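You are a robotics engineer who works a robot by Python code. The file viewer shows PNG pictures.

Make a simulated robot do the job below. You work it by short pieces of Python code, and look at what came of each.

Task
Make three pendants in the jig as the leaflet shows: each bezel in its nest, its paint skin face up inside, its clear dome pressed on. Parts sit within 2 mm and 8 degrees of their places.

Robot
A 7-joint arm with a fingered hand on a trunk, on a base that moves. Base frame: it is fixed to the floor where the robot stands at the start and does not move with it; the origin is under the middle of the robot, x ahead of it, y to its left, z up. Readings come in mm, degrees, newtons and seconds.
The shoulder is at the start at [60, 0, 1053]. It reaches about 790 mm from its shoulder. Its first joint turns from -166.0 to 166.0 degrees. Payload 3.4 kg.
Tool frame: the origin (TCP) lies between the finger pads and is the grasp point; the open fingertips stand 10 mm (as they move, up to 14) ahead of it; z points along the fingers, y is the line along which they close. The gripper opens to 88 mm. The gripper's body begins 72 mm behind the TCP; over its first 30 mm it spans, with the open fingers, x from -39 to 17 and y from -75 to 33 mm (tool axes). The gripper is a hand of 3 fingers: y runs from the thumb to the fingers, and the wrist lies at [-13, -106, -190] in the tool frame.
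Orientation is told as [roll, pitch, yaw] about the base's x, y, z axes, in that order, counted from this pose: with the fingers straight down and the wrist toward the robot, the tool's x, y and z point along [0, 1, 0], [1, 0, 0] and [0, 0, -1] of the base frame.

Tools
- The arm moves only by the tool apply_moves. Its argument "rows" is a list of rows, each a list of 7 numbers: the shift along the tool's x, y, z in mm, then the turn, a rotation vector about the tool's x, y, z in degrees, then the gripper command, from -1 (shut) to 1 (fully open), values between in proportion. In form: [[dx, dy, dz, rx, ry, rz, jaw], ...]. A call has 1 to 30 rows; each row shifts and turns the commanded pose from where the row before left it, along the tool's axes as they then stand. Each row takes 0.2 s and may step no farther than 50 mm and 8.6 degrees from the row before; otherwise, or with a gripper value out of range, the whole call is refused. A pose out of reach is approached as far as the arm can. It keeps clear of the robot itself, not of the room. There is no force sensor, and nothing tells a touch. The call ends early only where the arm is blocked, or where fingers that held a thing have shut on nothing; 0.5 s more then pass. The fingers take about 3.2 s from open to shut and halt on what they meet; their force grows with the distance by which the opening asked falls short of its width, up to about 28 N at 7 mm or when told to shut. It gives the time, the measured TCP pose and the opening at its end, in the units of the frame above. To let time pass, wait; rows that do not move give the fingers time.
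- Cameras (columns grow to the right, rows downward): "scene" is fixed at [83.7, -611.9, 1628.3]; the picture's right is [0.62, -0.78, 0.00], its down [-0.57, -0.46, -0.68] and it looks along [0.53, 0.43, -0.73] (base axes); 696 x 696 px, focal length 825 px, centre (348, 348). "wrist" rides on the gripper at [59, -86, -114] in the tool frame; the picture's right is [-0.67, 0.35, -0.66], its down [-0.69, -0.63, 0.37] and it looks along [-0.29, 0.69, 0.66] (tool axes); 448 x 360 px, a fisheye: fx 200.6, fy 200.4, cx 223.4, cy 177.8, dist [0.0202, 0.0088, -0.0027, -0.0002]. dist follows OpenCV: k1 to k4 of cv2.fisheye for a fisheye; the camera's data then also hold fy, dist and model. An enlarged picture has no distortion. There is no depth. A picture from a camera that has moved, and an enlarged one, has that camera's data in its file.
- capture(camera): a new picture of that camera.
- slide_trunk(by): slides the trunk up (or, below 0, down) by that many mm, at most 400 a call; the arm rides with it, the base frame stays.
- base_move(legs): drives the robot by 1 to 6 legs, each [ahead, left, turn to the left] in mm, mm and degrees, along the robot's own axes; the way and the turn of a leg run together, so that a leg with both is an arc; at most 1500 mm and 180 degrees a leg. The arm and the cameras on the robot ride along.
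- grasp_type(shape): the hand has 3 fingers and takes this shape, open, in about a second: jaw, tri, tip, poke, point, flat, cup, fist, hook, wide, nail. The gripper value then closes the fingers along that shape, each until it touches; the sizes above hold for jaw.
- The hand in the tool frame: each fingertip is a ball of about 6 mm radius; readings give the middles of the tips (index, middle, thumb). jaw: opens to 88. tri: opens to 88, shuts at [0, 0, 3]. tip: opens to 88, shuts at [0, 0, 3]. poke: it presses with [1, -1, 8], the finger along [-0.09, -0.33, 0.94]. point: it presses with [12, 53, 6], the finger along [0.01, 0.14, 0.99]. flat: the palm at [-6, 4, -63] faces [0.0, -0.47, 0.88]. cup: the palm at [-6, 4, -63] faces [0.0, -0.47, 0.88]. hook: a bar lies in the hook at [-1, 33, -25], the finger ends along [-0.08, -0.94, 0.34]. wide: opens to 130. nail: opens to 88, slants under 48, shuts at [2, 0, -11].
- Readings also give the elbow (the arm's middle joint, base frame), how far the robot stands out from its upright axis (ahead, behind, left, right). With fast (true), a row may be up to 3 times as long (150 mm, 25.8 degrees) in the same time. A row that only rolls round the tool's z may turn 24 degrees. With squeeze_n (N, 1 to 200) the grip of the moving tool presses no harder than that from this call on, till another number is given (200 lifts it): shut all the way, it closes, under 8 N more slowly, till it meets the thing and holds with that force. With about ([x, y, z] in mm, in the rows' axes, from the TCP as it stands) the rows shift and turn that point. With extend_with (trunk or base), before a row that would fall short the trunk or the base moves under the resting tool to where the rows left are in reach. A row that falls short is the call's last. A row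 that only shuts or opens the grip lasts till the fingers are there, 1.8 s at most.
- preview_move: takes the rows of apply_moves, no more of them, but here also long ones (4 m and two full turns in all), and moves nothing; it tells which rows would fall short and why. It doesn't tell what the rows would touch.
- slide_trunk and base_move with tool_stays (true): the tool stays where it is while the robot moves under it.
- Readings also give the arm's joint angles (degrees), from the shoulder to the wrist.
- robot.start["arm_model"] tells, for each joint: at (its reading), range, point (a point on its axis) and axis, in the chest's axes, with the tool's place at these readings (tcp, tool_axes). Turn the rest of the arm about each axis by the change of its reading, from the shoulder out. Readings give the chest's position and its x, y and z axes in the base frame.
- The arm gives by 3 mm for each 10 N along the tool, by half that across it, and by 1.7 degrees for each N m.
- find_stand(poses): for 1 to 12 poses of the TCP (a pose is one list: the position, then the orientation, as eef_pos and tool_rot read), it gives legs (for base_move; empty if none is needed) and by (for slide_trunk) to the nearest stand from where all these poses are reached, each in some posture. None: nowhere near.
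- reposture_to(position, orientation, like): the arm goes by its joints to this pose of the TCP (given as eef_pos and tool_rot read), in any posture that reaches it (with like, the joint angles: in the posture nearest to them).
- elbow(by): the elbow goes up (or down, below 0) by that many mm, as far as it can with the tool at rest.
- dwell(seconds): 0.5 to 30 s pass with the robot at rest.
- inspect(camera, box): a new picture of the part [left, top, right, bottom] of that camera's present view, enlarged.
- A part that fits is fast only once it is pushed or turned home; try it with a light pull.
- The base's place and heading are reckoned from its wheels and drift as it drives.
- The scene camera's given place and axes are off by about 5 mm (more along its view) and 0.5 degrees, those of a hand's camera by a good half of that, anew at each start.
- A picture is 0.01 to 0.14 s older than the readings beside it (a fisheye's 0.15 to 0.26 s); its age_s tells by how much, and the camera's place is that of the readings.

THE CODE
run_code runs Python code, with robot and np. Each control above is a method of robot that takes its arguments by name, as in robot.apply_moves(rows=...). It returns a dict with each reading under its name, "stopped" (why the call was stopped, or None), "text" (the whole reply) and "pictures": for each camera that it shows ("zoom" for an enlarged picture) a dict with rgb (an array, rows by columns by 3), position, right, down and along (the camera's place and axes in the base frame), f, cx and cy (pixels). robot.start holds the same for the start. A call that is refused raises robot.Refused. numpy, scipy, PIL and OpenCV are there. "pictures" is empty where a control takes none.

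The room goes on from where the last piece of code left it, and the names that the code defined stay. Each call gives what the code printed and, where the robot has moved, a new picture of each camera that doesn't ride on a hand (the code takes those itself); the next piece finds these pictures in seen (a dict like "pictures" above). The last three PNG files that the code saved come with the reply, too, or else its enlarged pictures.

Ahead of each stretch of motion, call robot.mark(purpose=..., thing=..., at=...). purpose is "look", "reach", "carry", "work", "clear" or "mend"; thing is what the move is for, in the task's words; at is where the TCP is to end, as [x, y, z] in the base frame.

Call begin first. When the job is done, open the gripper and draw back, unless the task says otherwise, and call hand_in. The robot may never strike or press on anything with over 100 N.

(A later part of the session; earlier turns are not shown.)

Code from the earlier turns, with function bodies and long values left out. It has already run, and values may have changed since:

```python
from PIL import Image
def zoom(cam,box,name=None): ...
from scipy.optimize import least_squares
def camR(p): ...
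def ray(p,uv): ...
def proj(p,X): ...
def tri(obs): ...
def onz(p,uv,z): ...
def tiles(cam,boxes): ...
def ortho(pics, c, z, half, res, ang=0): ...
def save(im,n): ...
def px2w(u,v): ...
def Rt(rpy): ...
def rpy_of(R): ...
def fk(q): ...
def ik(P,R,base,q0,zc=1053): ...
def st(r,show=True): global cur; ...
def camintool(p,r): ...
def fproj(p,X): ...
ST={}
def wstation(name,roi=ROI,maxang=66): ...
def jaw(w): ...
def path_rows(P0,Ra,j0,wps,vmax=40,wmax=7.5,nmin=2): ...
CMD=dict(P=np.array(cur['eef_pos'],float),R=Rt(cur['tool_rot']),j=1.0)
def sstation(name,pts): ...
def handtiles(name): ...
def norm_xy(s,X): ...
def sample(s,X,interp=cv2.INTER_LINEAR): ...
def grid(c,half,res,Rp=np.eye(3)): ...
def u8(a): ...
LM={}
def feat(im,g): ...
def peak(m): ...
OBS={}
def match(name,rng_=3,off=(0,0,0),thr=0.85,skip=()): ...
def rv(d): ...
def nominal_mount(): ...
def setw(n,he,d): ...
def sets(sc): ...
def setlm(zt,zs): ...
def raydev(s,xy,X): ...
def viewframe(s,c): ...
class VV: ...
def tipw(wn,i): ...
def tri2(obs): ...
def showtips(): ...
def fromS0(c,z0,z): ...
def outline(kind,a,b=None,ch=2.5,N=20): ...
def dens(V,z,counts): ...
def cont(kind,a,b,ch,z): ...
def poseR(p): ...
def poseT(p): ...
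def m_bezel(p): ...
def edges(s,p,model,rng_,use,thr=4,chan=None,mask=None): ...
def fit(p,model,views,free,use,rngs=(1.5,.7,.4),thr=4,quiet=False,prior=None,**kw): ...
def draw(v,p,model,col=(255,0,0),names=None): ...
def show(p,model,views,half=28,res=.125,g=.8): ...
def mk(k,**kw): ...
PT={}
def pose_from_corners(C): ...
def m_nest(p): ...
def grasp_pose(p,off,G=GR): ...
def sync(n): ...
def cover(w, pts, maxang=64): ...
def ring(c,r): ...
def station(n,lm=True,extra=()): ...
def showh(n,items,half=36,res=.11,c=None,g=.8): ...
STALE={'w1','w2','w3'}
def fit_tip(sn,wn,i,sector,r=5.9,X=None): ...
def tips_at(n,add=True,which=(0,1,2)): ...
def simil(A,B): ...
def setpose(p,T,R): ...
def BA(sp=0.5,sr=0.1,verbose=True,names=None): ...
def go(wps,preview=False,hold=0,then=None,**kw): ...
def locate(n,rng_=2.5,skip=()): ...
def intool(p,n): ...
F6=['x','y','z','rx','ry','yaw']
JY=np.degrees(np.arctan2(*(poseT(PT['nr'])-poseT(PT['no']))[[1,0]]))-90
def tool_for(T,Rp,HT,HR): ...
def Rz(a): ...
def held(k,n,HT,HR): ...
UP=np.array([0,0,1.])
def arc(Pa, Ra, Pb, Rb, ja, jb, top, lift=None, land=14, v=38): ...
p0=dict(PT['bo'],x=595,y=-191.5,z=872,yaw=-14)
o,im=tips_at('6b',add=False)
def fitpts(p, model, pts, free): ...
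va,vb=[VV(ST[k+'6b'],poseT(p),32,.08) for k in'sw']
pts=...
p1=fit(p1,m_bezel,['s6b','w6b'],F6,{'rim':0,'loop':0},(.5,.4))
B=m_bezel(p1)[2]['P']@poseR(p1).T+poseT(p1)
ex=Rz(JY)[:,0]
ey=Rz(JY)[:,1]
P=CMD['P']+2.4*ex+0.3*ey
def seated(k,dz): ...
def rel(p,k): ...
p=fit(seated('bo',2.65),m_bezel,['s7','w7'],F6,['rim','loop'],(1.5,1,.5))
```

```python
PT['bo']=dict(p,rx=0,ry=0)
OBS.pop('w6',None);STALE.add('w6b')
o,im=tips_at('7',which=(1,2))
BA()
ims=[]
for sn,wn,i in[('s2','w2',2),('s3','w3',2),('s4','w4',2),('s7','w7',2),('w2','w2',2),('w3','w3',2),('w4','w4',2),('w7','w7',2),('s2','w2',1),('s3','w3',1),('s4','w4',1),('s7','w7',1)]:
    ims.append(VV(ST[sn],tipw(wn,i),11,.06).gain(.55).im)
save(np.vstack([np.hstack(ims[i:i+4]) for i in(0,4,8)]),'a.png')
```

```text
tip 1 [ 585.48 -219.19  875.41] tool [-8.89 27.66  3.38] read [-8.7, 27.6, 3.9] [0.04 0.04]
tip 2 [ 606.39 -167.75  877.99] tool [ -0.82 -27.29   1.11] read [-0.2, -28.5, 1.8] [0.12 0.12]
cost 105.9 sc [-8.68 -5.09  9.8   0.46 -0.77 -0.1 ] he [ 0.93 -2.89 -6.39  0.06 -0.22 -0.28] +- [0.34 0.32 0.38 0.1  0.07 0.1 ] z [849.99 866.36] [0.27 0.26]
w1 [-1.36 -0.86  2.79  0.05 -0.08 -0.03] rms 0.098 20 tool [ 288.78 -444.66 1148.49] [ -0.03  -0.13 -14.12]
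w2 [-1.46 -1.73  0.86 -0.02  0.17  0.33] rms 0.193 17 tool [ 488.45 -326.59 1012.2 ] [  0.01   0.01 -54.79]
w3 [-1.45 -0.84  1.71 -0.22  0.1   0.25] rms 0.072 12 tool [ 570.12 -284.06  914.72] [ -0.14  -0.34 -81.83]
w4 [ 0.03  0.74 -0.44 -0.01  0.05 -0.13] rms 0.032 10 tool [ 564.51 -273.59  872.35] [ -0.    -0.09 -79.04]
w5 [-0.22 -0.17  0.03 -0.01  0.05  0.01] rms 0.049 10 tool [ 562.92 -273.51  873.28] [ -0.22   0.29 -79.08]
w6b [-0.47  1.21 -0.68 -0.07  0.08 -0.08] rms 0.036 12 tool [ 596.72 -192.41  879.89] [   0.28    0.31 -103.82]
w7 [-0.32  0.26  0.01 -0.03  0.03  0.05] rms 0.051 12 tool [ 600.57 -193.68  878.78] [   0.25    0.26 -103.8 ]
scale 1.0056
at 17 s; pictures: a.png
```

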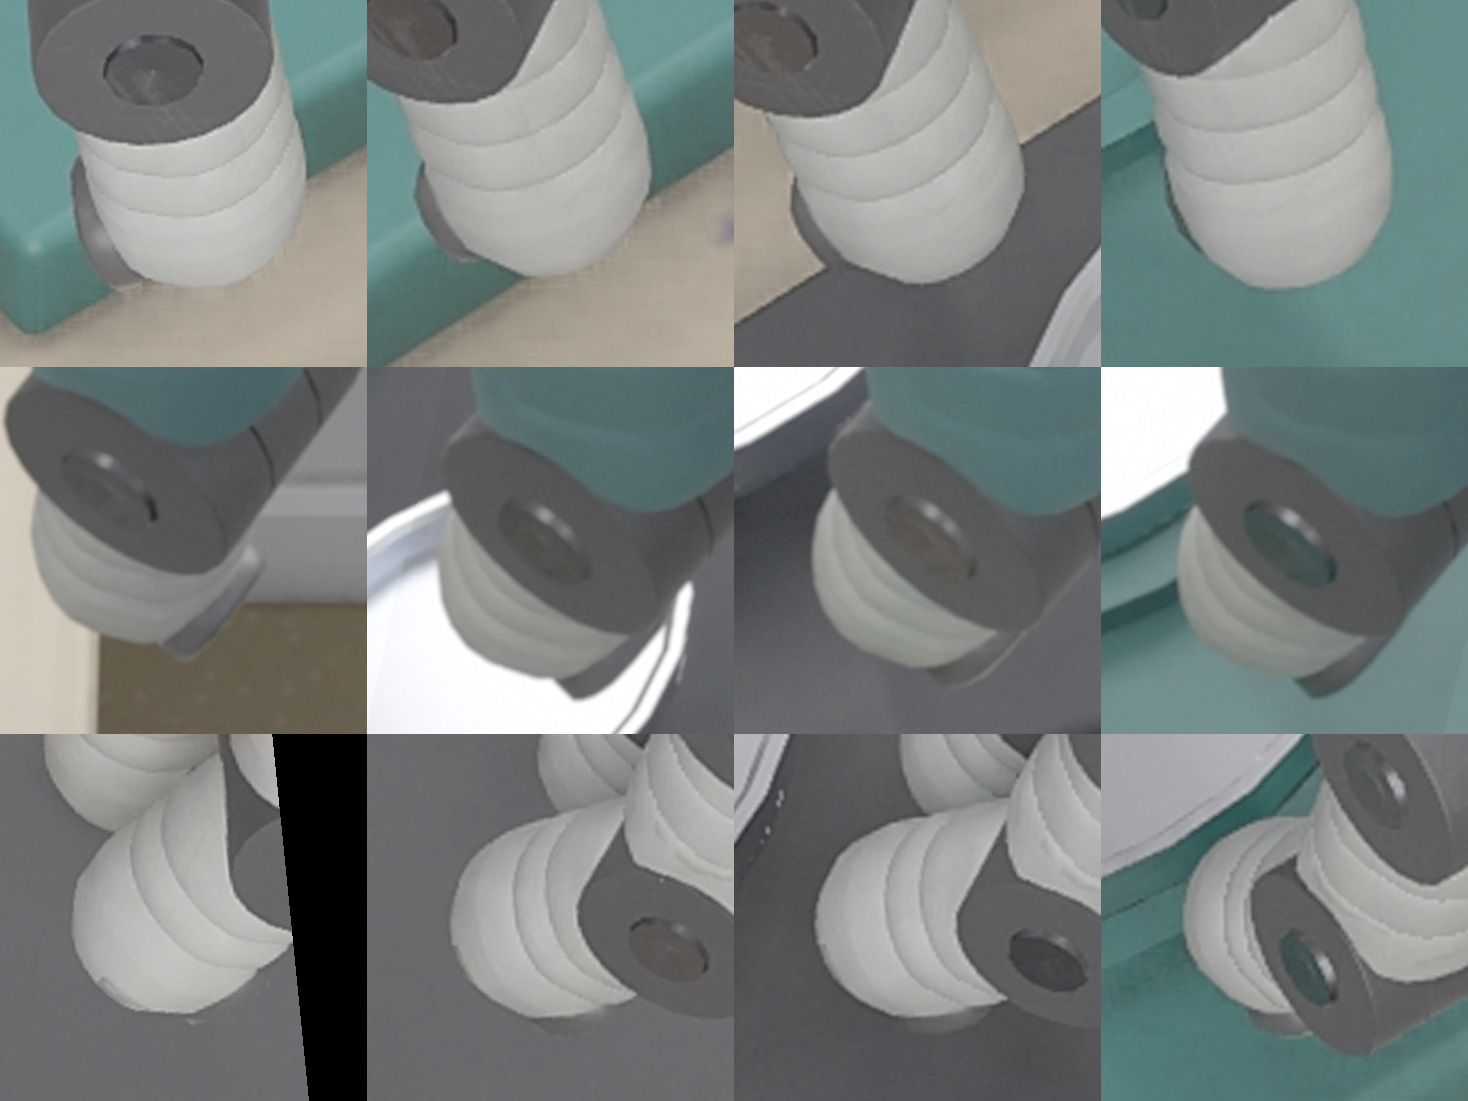

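```python
for sn,wn,i,uv,dx in[('s4','w4',1,(313,226),-6.8),('s7','w7',1,(207,236),-6.8),('s3','w3',1,(301,216),-6.8),('s4','w4',2,(35,35),-7.5),('w4','w4',2,(197,172),7.5),('w7','w7',2,(190,177),7.5)]:
    v=VV(ST[sn],tipw(wn,i),11,.06);w=ST[wn];o=w['Rt'].T@(ST[sn]['P']-tipw(wn,i));d=w['Rt'].T@ST[sn]['R']@np.r_[v.xy(*uv),1]
    print(sn,i,'joint rel tip',o+d*(dx-o[0])/d[0])
V3=['S0','w1','w2','w3']
PT['br']=fit(PT['br'],m_bezel,V3,['x','y','z','yaw','a','lx'],['rim','loop'],(.7,.4))
PT['bs']=fit(PT['bs'],m_bezel,['S0','w2'],F6+['a','ch','h'],{'rim':-1,'loop':-1,'bot':-1},(.6,.4),thr=2)
def m_skin(p):
    P,N=cont(p['k'],p['a'],p.get('b'),p.get('ch',2.),0);B,_=cont(p['k'],p['a'],p.get('b'),p.get('ch',2.),-p['h'])
    return [dict(P=P,N=N,pol=0,name='top',vis='far'),dict(P=B,N=N,pol=-1,name='bot',vis='near')]
def mk2(k,X,**kw): return dict(x=X[0],y=X[1],z=X[2],k=k,**kw)
VS=['S0','w2','w3','w4','w5']
PT['sr']=fit(mk2('r',LM['skr']['X'],yaw=-12,a=15,h=1.2),m_skin,VS[:3],['x','y','z','a','h','yaw'],['top','bot'],(1.2,.7,.4))
PT['so']=fit(mk2('o',LM['sko']['X'],yaw=20,a=20,b=12.5,h=1.2),m_skin,VS[:4],['x','y','z','a','b','h','yaw'],['top','bot'],(1.2,.7,.4))
PT['ss']=fit(mk2('s',LM['sks']['X'],yaw=3,a=13,ch=2,h=1.2),m_skin,VS,F6+['a','h','ch'],['top','bot'],(1.2,.7,.4))
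save(np.vstack([show(PT[k],m_skin,['S0','w2','w3'],half=24,res=.11) for k in('sr','so','ss')]),'a.png')
dini={k:fromS0(px2w(*u),855,870) for k,u in(('dr',(870,190)),('ds',(1007,257)),('do',(1168,268)))}
save(np.vstack([np.hstack([VV(ST[n],dini[k],26,.125).gain(.7).im for n in V3]) for k in dini]),'b.png')
```

```text
s4 1 joint rel tip [-6.8  11.07 -9.62]
s7 1 joint rel tip [ -6.8   10.94 -10.41]
s3 1 joint rel tip [-6.8  10.62 -9.94]
s4 2 joint rel tip [ -7.5   -5.99 -19.14]
w4 2 joint rel tip [  7.5   -8.86 -17.56]
w7 2 joint rel tip [  7.5   -8.05 -16.38]
{'x': 545.29, 'y': -334.65, 'z': 870.67, 'yaw': -39.06, 'a': 17.17, 'lx': 19.91} [84, 84, 84, 55] med 0.047
{'x': 542.07, 'y': -393.67, 'z': 869.56, 'rx': -14.86, 'ry': 21.94, 'yaw': -22.54, 'a': 15.09, 'ch': 3.18, 'h': 5.21} [106, 103] med 0.017
{'x': 595.08, 'y': -411.88, 'z': 866.39, 'a': 15.19, 'h': 1.41, 'yaw': -14.57} [70, 62, 75] med 0.032
{'x': 611.64, 'y': -351.36, 'z': 866.23, 'a': 20.33, 'b': 12.79, 'h': -0.03, 'yaw': 25.96} [57, 69, 68, 72] med 0.053
{'x': 626.45, 'y': -298.11, 'z': 866.31, 'rx': -0.07, 'ry': -0.16, 'yaw': 3.88, 'a': 13.22, 'h': 1.12, 'ch': 2.1} [68, 67, 63, 55, 54] med 0.035
at 17 s; pictures: a.png, b.png
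```

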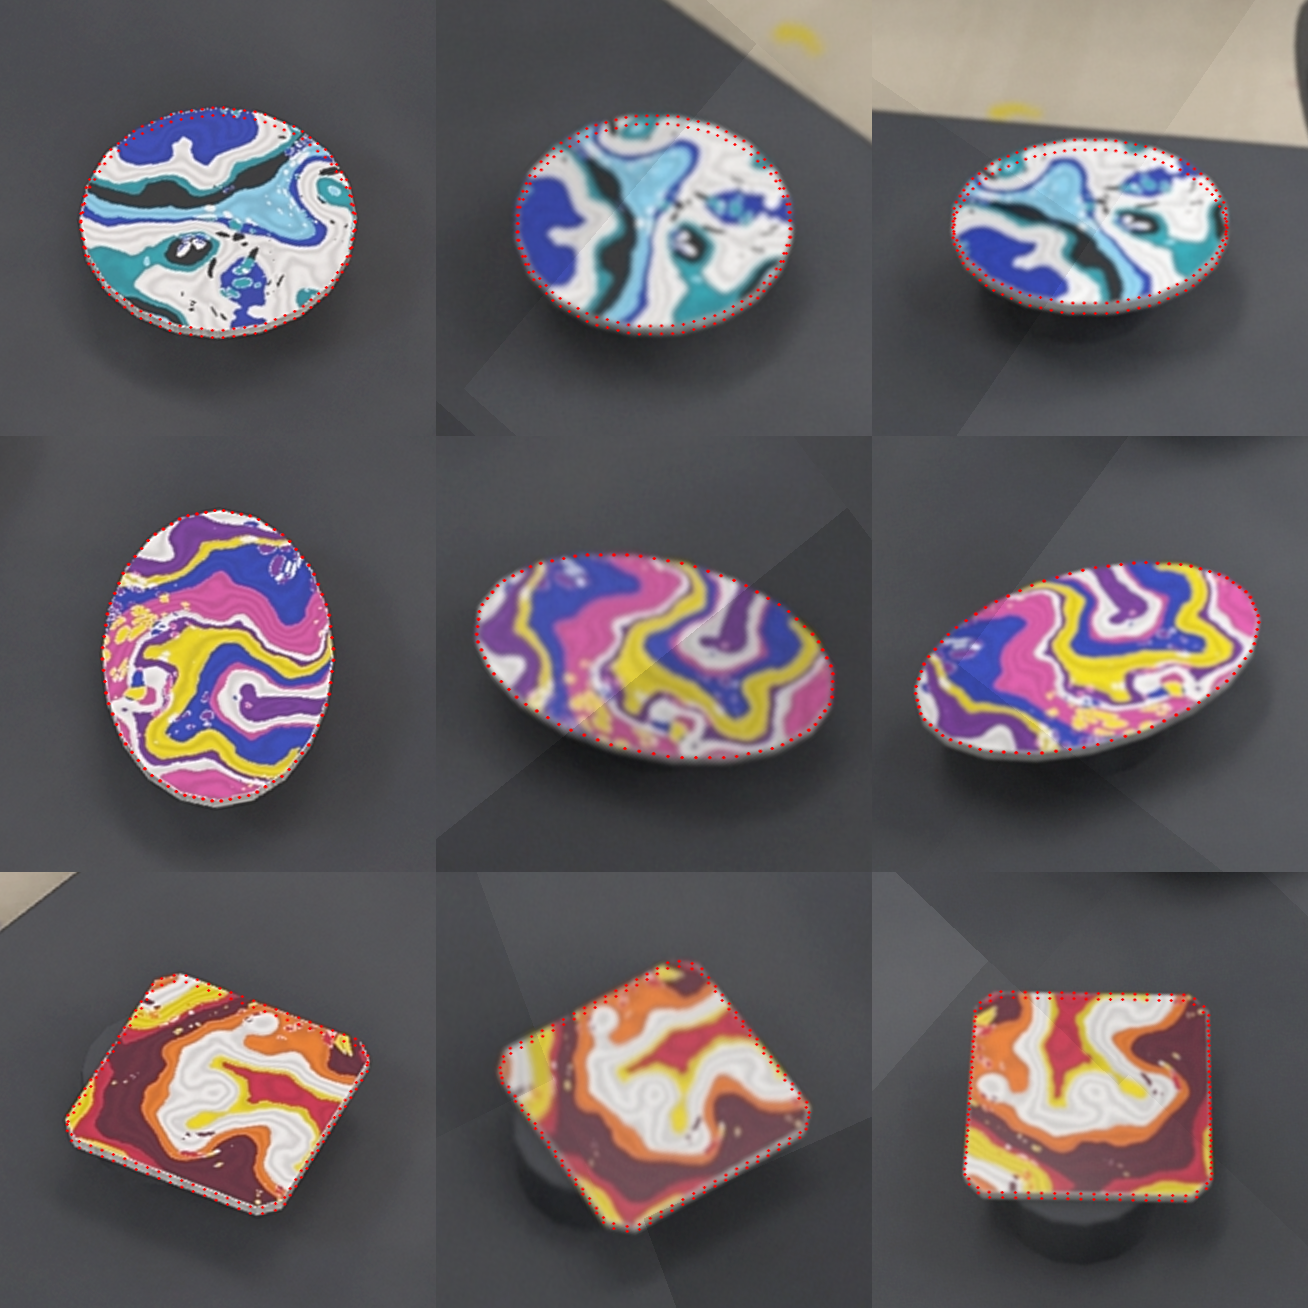

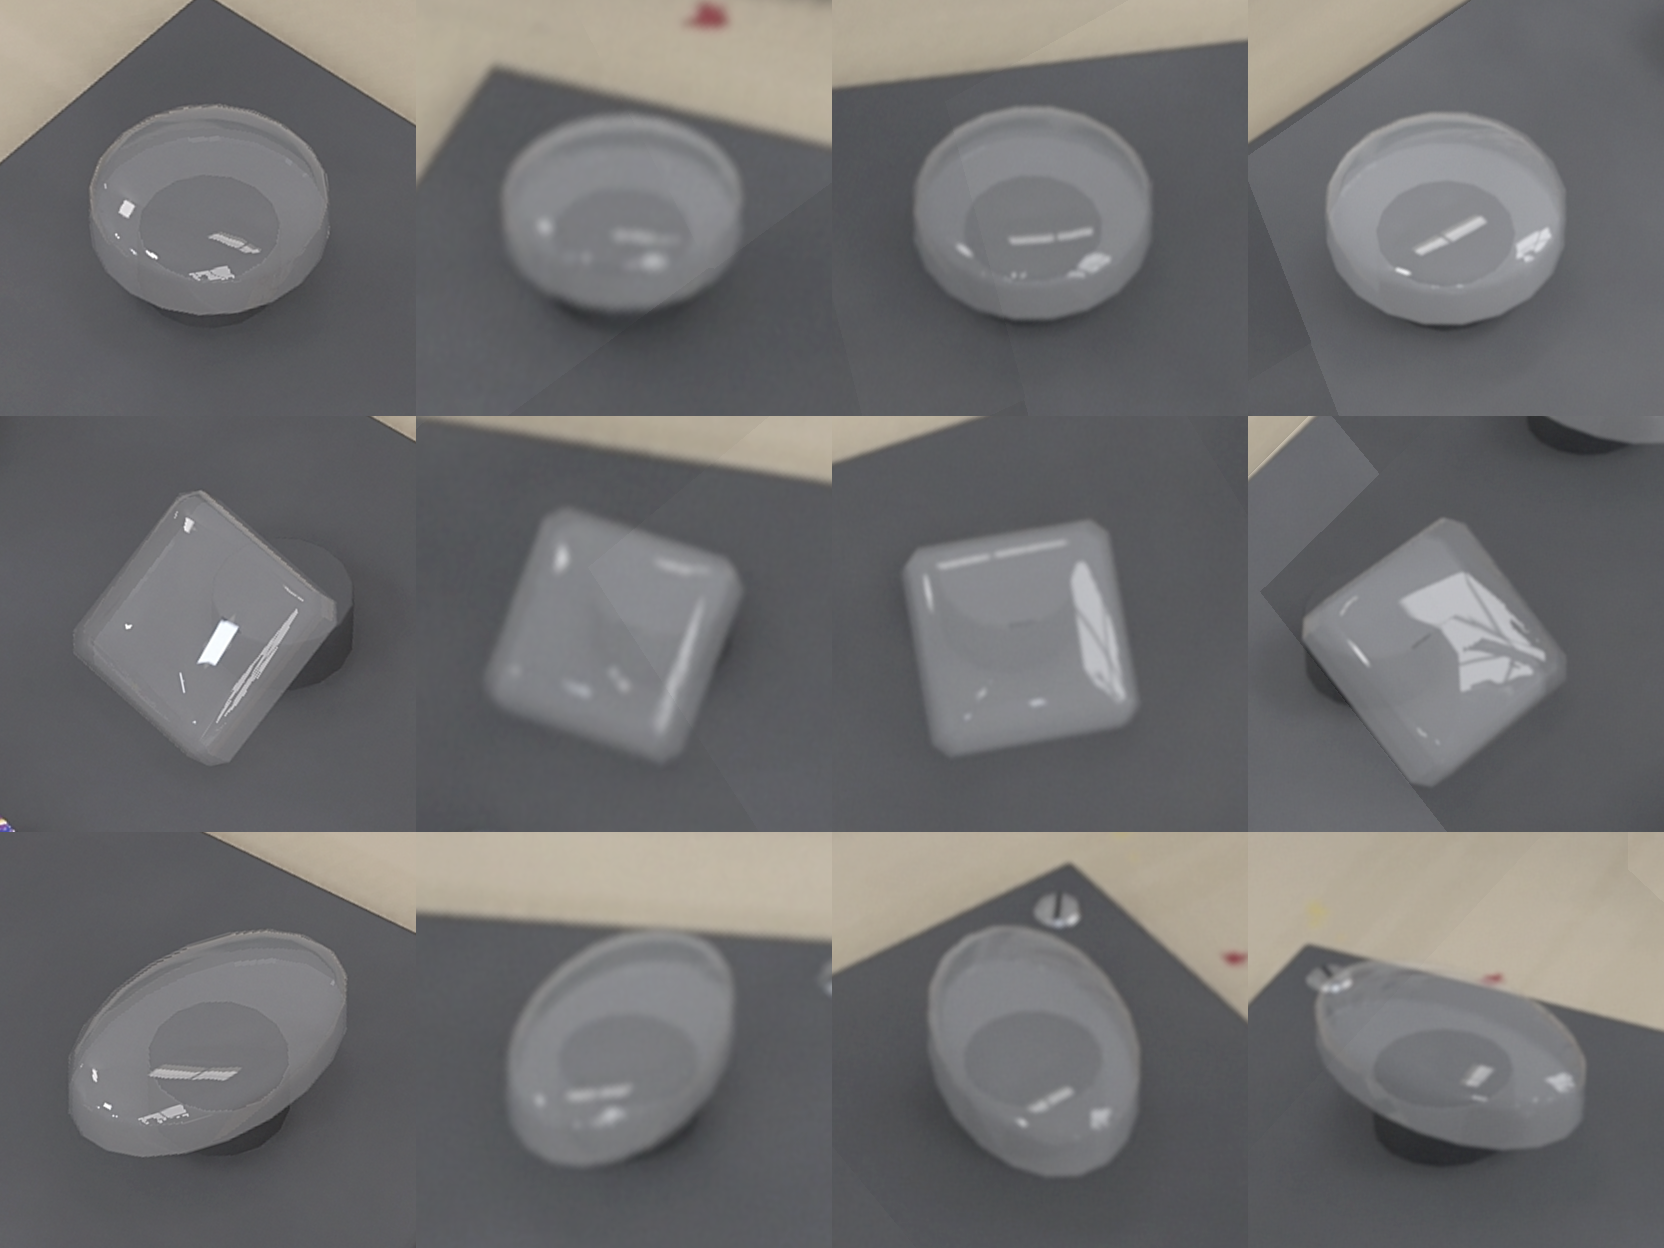

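```python
sync('w7')
P,R=grasp_pose(PT['br'],(-1.9,0.0,0.5));print(P,rpy_of(R))
robot.mark(purpose='reach',thing='round bezel',at=list(map(float,P)))
wp=arc(CMD['P'],CMD['R'],P,R,jaw(44),jaw(44),905,lift=UP*10,land=18)
go(wp,preview=True)
go(wp,hold=2)
station('8');locate('8')
p=fit(PT['br'],m_bezel,['s8','w8'],F6,['rim','loop'],(1.5,1,.5));intool(p,'8')
o,im=tips_at('8',add=False,which=(2,))
save(showh('8',[(p,m_bezel,(255,0,0),['rim','loop'])],half=40),'a.png')
```

```text
[ 546.77 -335.85  871.17] [   0.      0.   -129.06]
every row is in reach
fingertips at the last pose, as now bent (base frame): [[532.0, -362.0, 868.0], [521.0, -353.0, 867.0], [564.0, -314.0, 869.0]]
t 19.7 pos [545.0, -336.3, 870.1] rot [0.1, 0.2, -128.9] w 43.2 tips [[5.2, 28.0, 2.6], [-8.7, 27.6, 3.9], [-0.2, -28.5, 1.8]] q [139.4, -40.4, 120.3, 116.9, -2.8, 47.5, 102.6] stopped None
tiles 8 tool by cam [ 545.08 -337.06  870.12] [   0.12    0.31 -128.97] cmd [ 546.77 -335.85  871.17] [   0.      0.   -129.06]
locate w8 [-1.18 -0.16  0.58 -0.05  0.06  0.07] 6 rms 0.083 tool [ 543.9  -337.22  870.7 ] [   0.1     0.24 -128.9 ]
{'x': 545.3, 'y': -334.7, 'z': 870.76, 'rx': -0.02, 'ry': 0.02, 'yaw': -38.8} [42, 63] med 0.046
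in tool [-0.49 -2.84 -0.05] [-0.26 -0.12 -0.1 ]
tip 2 [ 562.21 -314.92  867.47] tool [  0.24 -28.84   3.35] read [-0.2, -28.5, 1.8] [0.44 0.44]
at 20 s; pictures: scene, a.png
```

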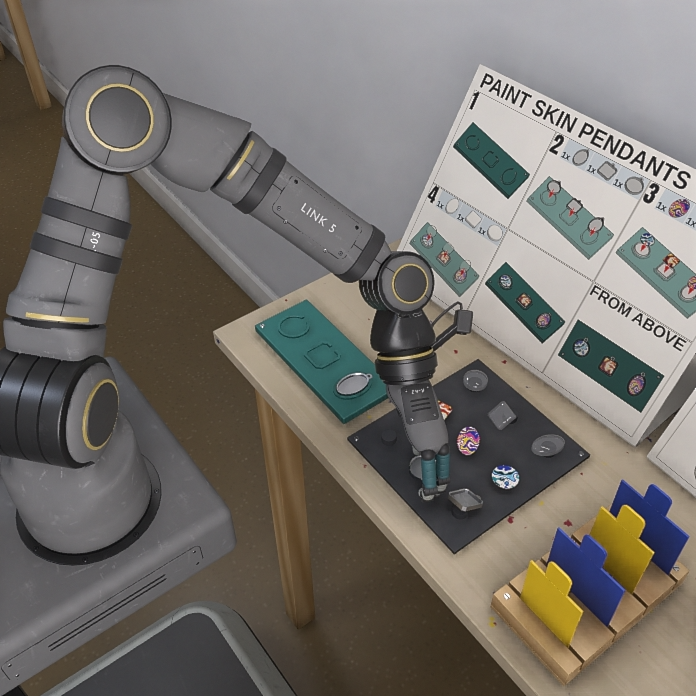

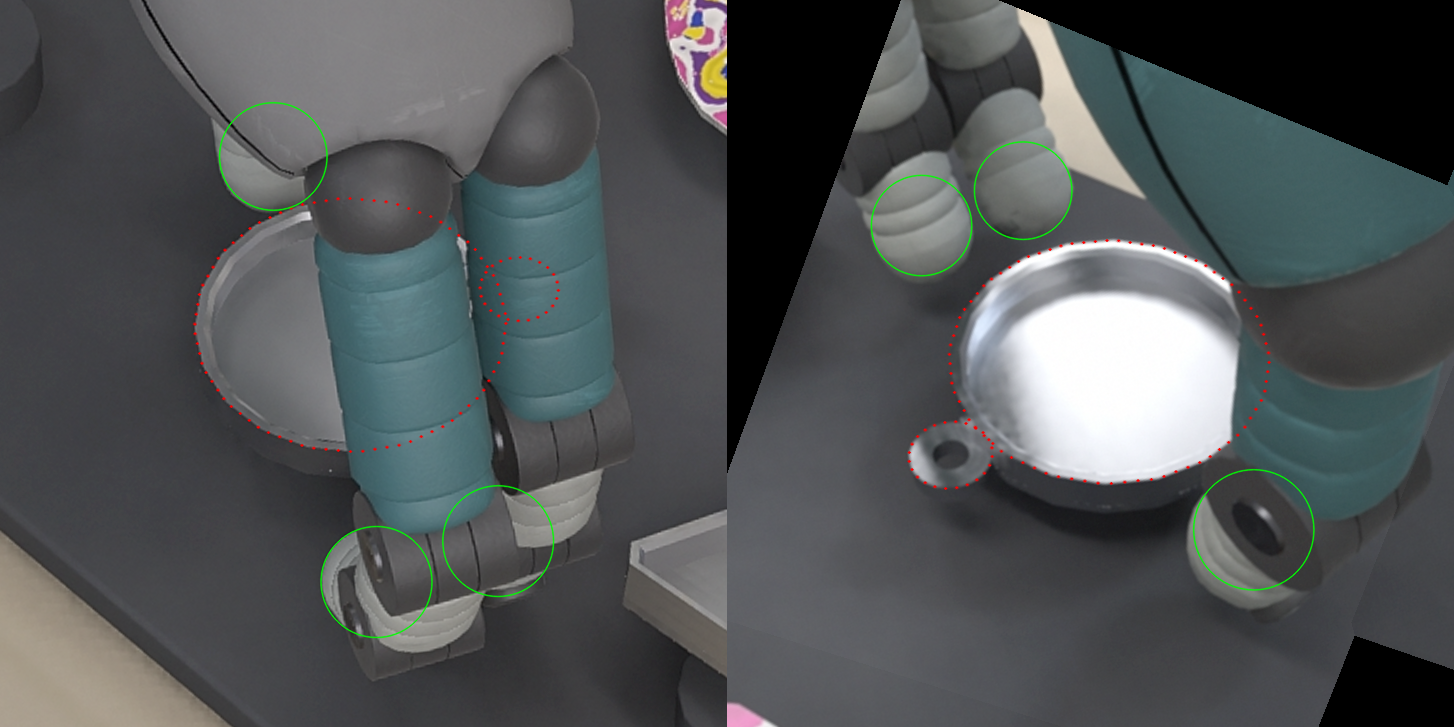

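```python
sync('w8')
P,R=grasp_pose(PT['br'],(-1.9,0.0,0.3))
go([(P,R,jaw(40))],then=-1,hold=2,squeeze_n=2)
station('9');locate('9')
p=fit(PT['br'],m_bezel,['s9','w9'],F6,['rim','loop'],(2,1,.5));HT,HR=intool(p,'9')
save(showh('9',[(p,m_bezel,(255,0,0),['rim','loop'])],half=36,res=.09),'a.png')
```

```text
t 21.9 pos [547.4, -335.4, 870.9] rot [0.1, -0.4, -129.3] w 27.1 tips [[4.8, 18.2, 3.4], [-9.1, 19.6, 3.5], [0.0, -23.8, 3.0]] q [139.3, -41.2, 120.5, 115.8, -2.5, 48.7, 103.2] stopped None
tiles 9 tool by cam [ 547.55 -335.38  872.13] [   0.09   -0.29 -129.24] cmd [ 546.77 -335.85  870.97] [   0.      0.   -129.06]
locate w9 [-0.01 -0.57 -0.74 -0.01  0.05 -0.11] 7 rms 0.058 tool [ 547.54 -335.95  871.4 ] [   0.06   -0.32 -129.35]
{'x': 546.09, 'y': -333.04, 'z': 869.8, 'rx': 1.93, 'ry': 1.63, 'yaw': -41.01} [26, 36] med 0.112
in tool [-2.97 -1.34  1.59] [ 2.28 -1.67  1.68]
at 22 s; pictures: scene, a.png
```

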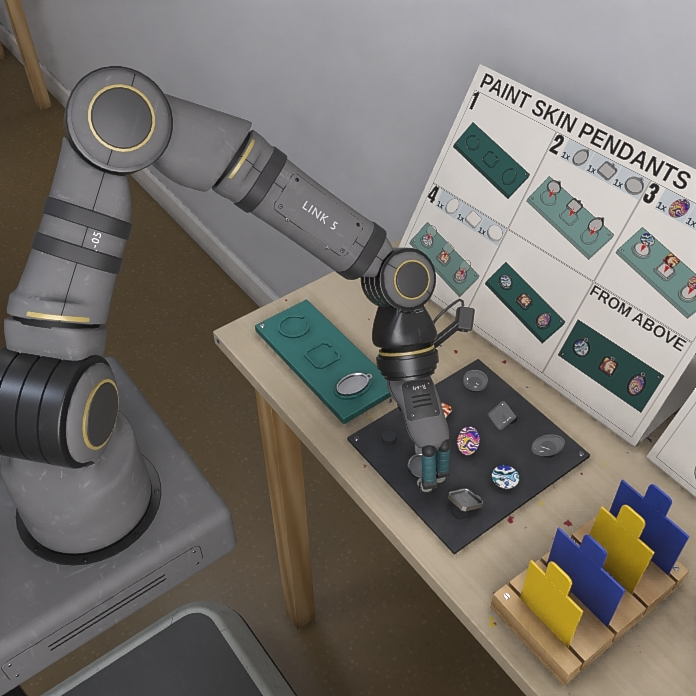

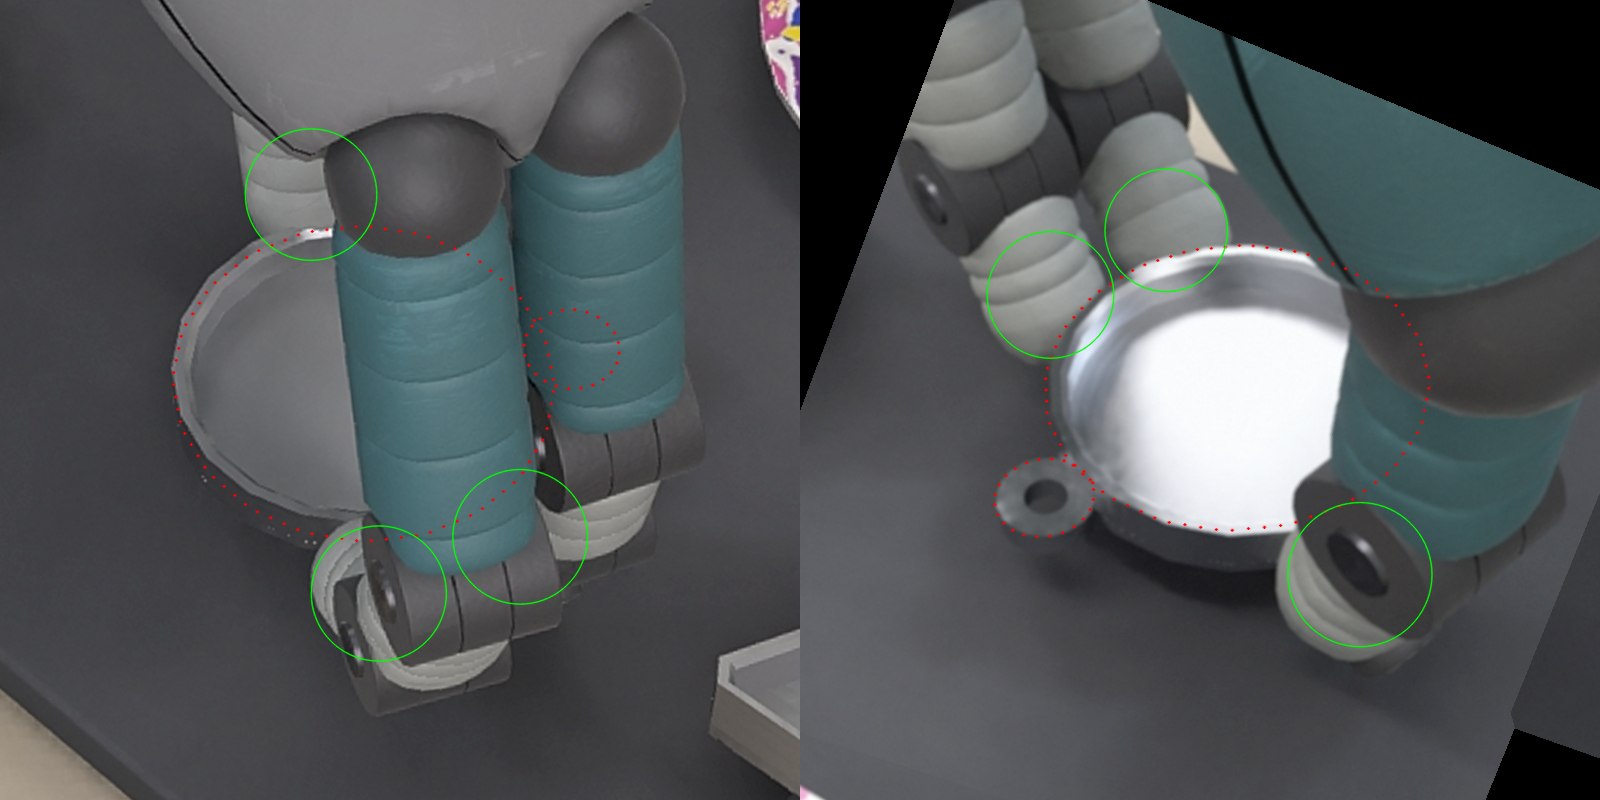

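```python
def shifted(p,d): return dict(p,x=p['x']+d[0],y=p['y']+d[1],z=p['z']+d[2])
p=fit(shifted(PT['br'],ST['w9']['Rt']@[0,-3,0]),m_bezel,['s9','w9'],['x','y','yaw'],['rim','loop'],(1.5,1,.5))
p=fit(p,m_bezel,['s9','w9'],F6,['rim','loop'],(.5,.4));HT,HR=intool(p,'9')
sync('w9')
Pn,Rn=tool_for(poseT(PT['nr'])+UP*2.8,Rz(JY),HT,HR)
robot.mark(purpose='carry',thing='round bezel',at=list(map(float,Pn)))
go([(CMD['P']+UP*14,CMD['R'],-1,8)],hold=2)
station('10');locate('10')
p=fit(held('br','10',HT,HR),m_bezel,['s10','w10'],F6,['rim','loop'],(1.5,1,.5));intool(p,'10')
save(showh('10',[(p,m_bezel,(255,0,0),['rim','loop'])],half=36,res=.09),'a.png')
```

```text
{'x': 546.99, 'y': -332.35, 'yaw': -40.91} [37, 47] med 0.054
{'x': 547.04, 'y': -332.33, 'z': 870.72, 'rx': -0.08, 'ry': -0.58, 'yaw': -40.46} [36, 45] med 0.05
in tool [-2.68 -2.49  0.66] [0.23 0.52 1.12]
t 23.0 pos [548.1, -334.8, 883.6] rot [0.1, -0.5, -129.4] w 28.5 tips [[5.3, 18.0, 2.6], [-9.1, 19.6, 3.5], [0.0, -23.8, 3.0]] q [138.7, -38.7, 119.7, 115.6, -4.8, 50.5, 103.8] stopped None
tiles 10 tool by cam [ 547.48 -335.62  884.91] [   0.09   -0.47 -129.31] cmd [ 547.54 -335.95  885.4 ] [   0.06   -0.32 -129.35]
locate w10 [ 0.76 -0.55 -0.73  0.14 -0.01 -0.02] 9 rms 0.074 tool [ 548.24 -336.18  884.18] [   0.01   -0.35 -129.34]
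{'x': 547.48, 'y': -332.1, 'z': 883.16, 'rx': -1.18, 'ry': -4.6, 'yaw': -41.56} [38, 45] med 0.044
in tool [-3.17 -2.68  1.01] [-0.92  4.56  2.29]
at 23 s; pictures: scene, a.png
```

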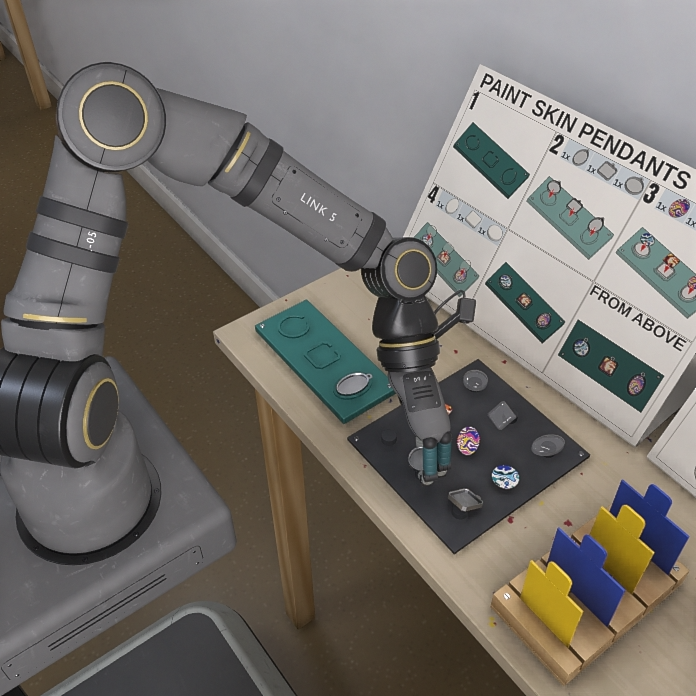

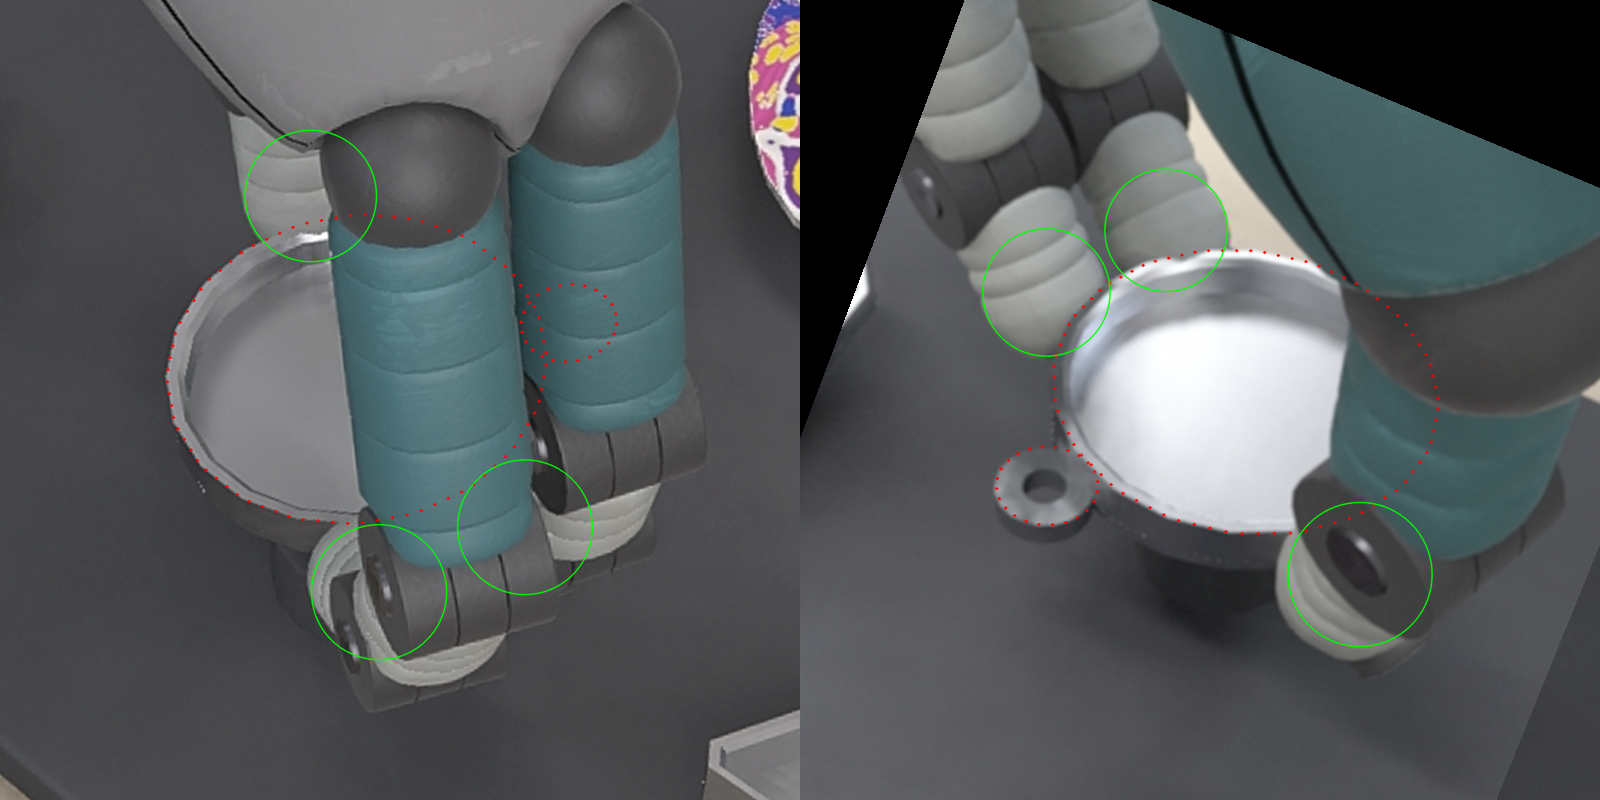

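```python
HT,HR=intool(p,'10');sync('w10')
Pn,Rn=tool_for(poseT(PT['nr'])+UP*16,Rz(JY),HT,HR)
go(arc(CMD['P'],CMD['R'],Pn,Rn,-1,-1,900,lift=UP*2,land=8),hold=2)
station('11',extra=[poseT(PT['nr'])]);locate('11')
p=fit(held('br','11',HT,HR),m_bezel,['s11','w11'],F6,['rim','loop'],(1.5,1,.5));intool(p,'11');rel(p,'br')
save(showh('11',[(p,m_bezel,(255,0,0),['rim','loop']),(PT['nr'],m_nest,(255,255,0),['top'])],half=38,res=.095),'a.png')
Image.fromarray(ST['w11']['full']['rgb']).resize((896,720),Image.LANCZOS).save('b.png')
```

```text
in tool [-3.17 -2.68  1.01] [-0.92  4.56  2.29]
t 25.5 pos [626.9, -64.7, 884.3] rot [-4.8, 1.1, -101.5] w 28.5 tips [[5.3, 18.0, 2.6], [-9.1, 19.6, 3.5], [0.0, -23.8, 3.0]] q [104.4, -40.0, 127.7, 106.7, -0.4, 65.7, 111.4] stopped None
tiles 12 tool by cam [626.5  -65.67 883.88] [  -4.86    1.15 -101.43] cmd [629.29 -67.95 881.52] [  -4.54    1.01 -101.81]
locate w11 [ 1.35  1.07  1.55 -0.1  -0.11 -0.22] 15 rms 0.062 tool [627.85 -64.61 885.43] [  -4.73    1.07 -101.65]
{'x': 624.94, 'y': -61.91, 'z': 884.14, 'rx': -0.15, 'ry': 0.31, 'yaw': -13.47} [28, 55] med 0.035
in tool [-3.28 -2.03  1.6 ] [-1.15  4.43  1.88]
rel nest [-2.34  2.24 19.33] rx,ry,dyaw -0.15 0.31 0.58
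at 26 s; pictures: scene, a.png, b.png
```

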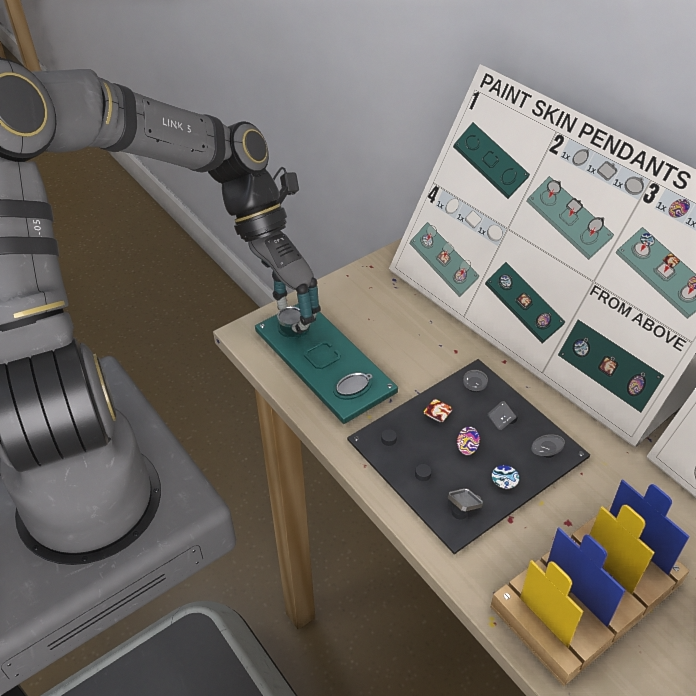

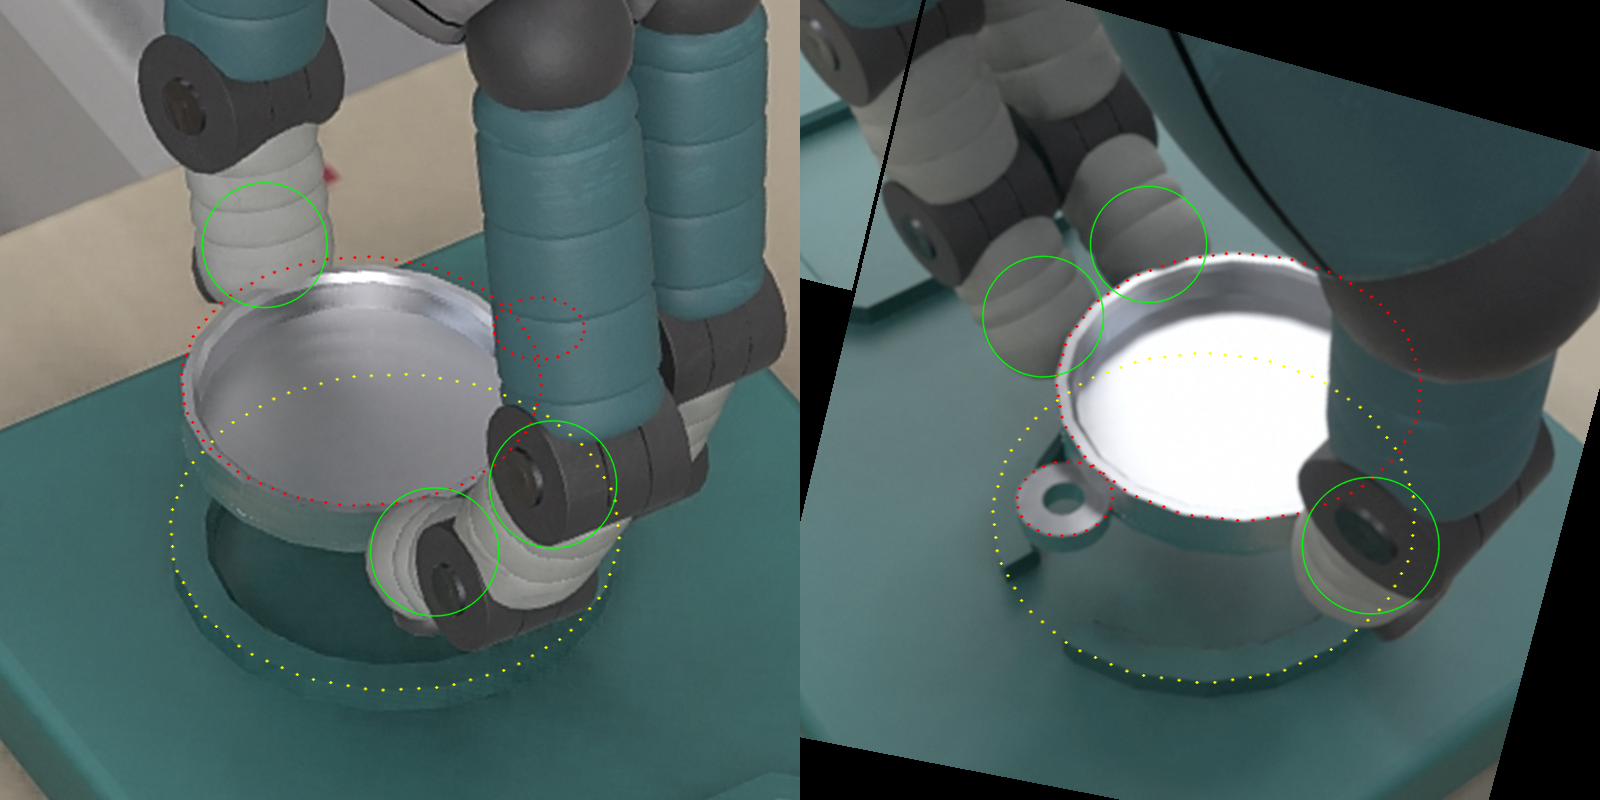

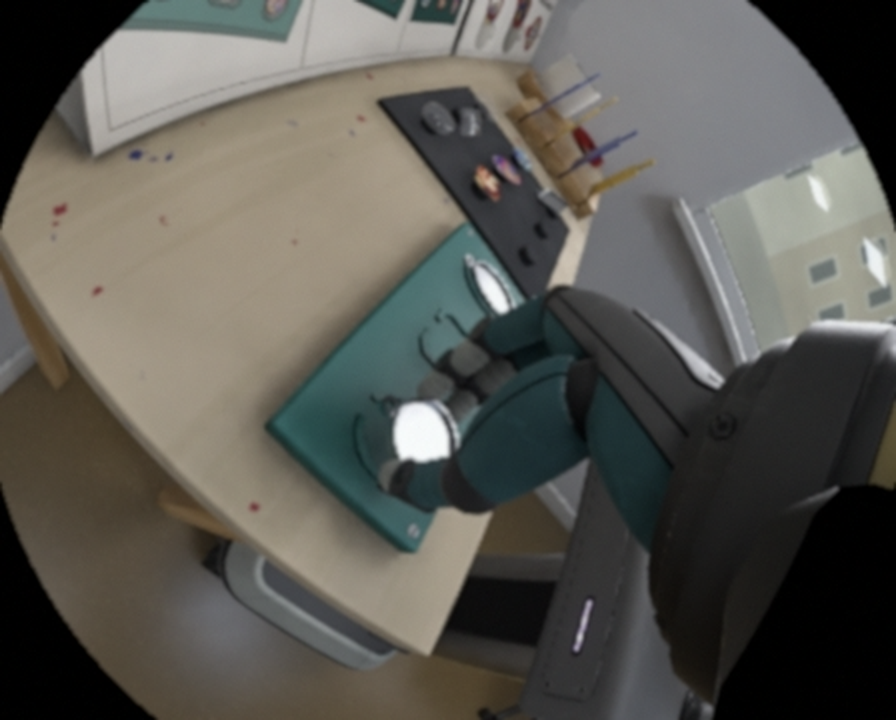

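```python
BA(sp=1.2,sr=0.2)
for n in OBS: match(n,1.2)
BA(sp=1.2,sr=0.2)
PT['nr']=fit(PT['nr'],m_nest,['S0','w11'],['x','y','z'],{'top':0,'bot':0},(.6,.4),thr=1.5)
PT['ns']=fit(PT['ns'],m_nest,['S0','w2','w3','w11'],['x','y','z'],{'top':0,'bot':0},(.6,.4),thr=1.5)
PT['no']=fit(PT['no'],m_nest,['S0','w2','w3','w7'],['x','y','z','h'],{'top':0,'bot':0},(.6,.4),thr=1.5)
p=fit(held('br','11',HT,HR),m_bezel,['s11','w11'],F6,{'rim':0,'loop':-1},(.8,.5,.4));intool(p,'11');rel(p,'br')
save(showh('11',[(p,m_bezel,(255,0,0)),(PT['nr'],m_nest,(255,255,0),['top'])],half=34,res=.085),'a.png')
```

```text
cost 121.3 sc [-6.9  -4.51  7.96  0.44 -0.82 -0.14] he [ 0.73 -2.66 -6.04  0.08 -0.23 -0.31] +- [0.31 0.3  0.34 0.09 0.07 0.09] z [849.74 866.06] [0.36 0.36]
w1 [-0.56 -0.43  2.    0.05 -0.07 -0.01] rms 0.096 20 tool [ 289.58 -444.23 1147.7 ] [ -0.03  -0.12 -14.1 ]
w2 [-1.25 -1.34  0.24 -0.04  0.16  0.35] rms 0.194 17 tool [ 488.66 -326.21 1011.58] [  0.    -0.   -54.77]
w3 [-1.5  -0.54  1.28 -0.24  0.08  0.28] rms 0.076 12 tool [ 570.07 -283.76  914.3 ] [ -0.12  -0.36 -81.8 ]
w4 [ 0.01  1.01 -0.75 -0.02  0.04 -0.11] rms 0.028 10 tool [ 564.49 -273.32  872.04] [  0.    -0.11 -79.02]
w5 [-0.25  0.07 -0.27 -0.02  0.04  0.04] rms 0.047 10 tool [ 562.9  -273.27  872.97] [ -0.21   0.28 -79.05]
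w6b [-0.69  1.28 -1.01 -0.08  0.06 -0.04] rms 0.041 12 tool [ 596.5  -192.34  879.55] [   0.3     0.31 -103.78]
w7 [-0.55  0.34 -0.32 -0.04  0.01  0.08] rms 0.054 12 tool [ 600.34 -193.6   878.45] [   0.27    0.26 -103.77]
w8 [-1.05  0.22  0.4  -0.06  0.1   0.11] rms 0.071 6 tool [ 544.03 -336.83  870.51] [   0.08    0.21 -128.86]
w9 [ 0.11 -0.18 -0.97 -0.01  0.06 -0.08] rms 0.048 7 tool [ 547.66 -335.56  871.16] [   0.06   -0.33 -129.32]
w10 [ 0.88 -0.19 -1.    0.15 -0.03  0.01] rms 0.06 9 tool [ 548.36 -335.81  883.92] [   0.01   -0.33 -129.31]
w11 [ 0.9   0.89  1.31 -0.1  -0.12 -0.19] rms 0.054 15 tool [627.4  -64.79 885.18] [  -4.72    1.08 -101.62]
scale 0.9976
cost 118.3 sc [-6.85 -4.54  7.93  0.44 -0.83 -0.14] he [ 0.73 -2.67 -6.02  0.08 -0.23 -0.31] +- [0.31 0.3  0.34 0.09 0.07 0.09] z [849.75 866.06] [0.36 0.36]
w1 [-0.53 -0.44  2.01  0.06 -0.06 -0.01] rms 0.096 20 tool [ 289.62 -444.24 1147.71] [ -0.03  -0.11 -14.1 ]
w2 [-1.25 -1.33  0.24 -0.03  0.16  0.35] rms 0.195 17 tool [ 488.66 -326.2  1011.59] [  0.01   0.   -54.77]
w3 [-1.49 -0.53  1.29 -0.23  0.08  0.28] rms 0.074 12 tool [ 570.08 -283.75  914.3 ] [ -0.12  -0.36 -81.8 ]
w4 [ 0.01  1.03 -0.74 -0.02  0.04 -0.11] rms 0.03 10 tool [ 564.49 -273.31  872.05] [  0.    -0.1  -79.02]
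w5 [-0.24  0.09 -0.28 -0.02  0.04  0.03] rms 0.042 10 tool [ 562.9  -273.26  872.96] [ -0.2    0.28 -79.05]
w6b [-0.7   1.29 -1.03 -0.08  0.05 -0.04] rms 0.038 12 tool [ 596.49 -192.33  879.53] [   0.31    0.31 -103.78]
w7 [-0.55  0.34 -0.33 -0.04  0.01  0.08] rms 0.051 12 tool [ 600.34 -193.59  878.44] [   0.28    0.26 -103.77]
w8 [-1.06  0.22  0.4  -0.06  0.1   0.11] rms 0.072 6 tool [ 544.02 -336.84  870.52] [   0.07    0.2  -128.86]
w9 [ 0.12 -0.19 -0.97 -0.02  0.06 -0.08] rms 0.037 7 tool [ 547.67 -335.57  871.16] [   0.06   -0.34 -129.32]
w10 [ 0.88 -0.2  -0.99  0.16 -0.02  0.01] rms 0.055 9 tool [ 548.36 -335.82  883.92] [   0.01   -0.33 -129.31]
w11 [ 0.9   0.88  1.31 -0.1  -0.11 -0.19] rms 0.054 15 tool [627.4  -64.79 885.18] [  -4.73    1.08 -101.62]
scale 1.0
{'x': 626.14, 'y': -64.89, 'z': 864.56} [103, 45] med 0.062
{'x': 610.35, 'y': -128.17, 'z': 864.49} [96, 38, 37, 26] med 0.065
{'x': 594.55, 'y': -191.46, 'z': 864.59, 'h': 2.75} [102, 69, 68, 44] med 0.059
{'x': 624.53, 'y': -62.12, 'z': 883.98, 'rx': 0.26, 'ry': 0.7, 'yaw': -13.61} [32, 54] med 0.026
in tool [-3.23 -2.02  1.52] [-0.72  4.05  2.03]
rel nest [-2.23  2.3  19.42] rx,ry,dyaw 0.26 0.7 0.44
at 26 s; pictures: a.png
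```

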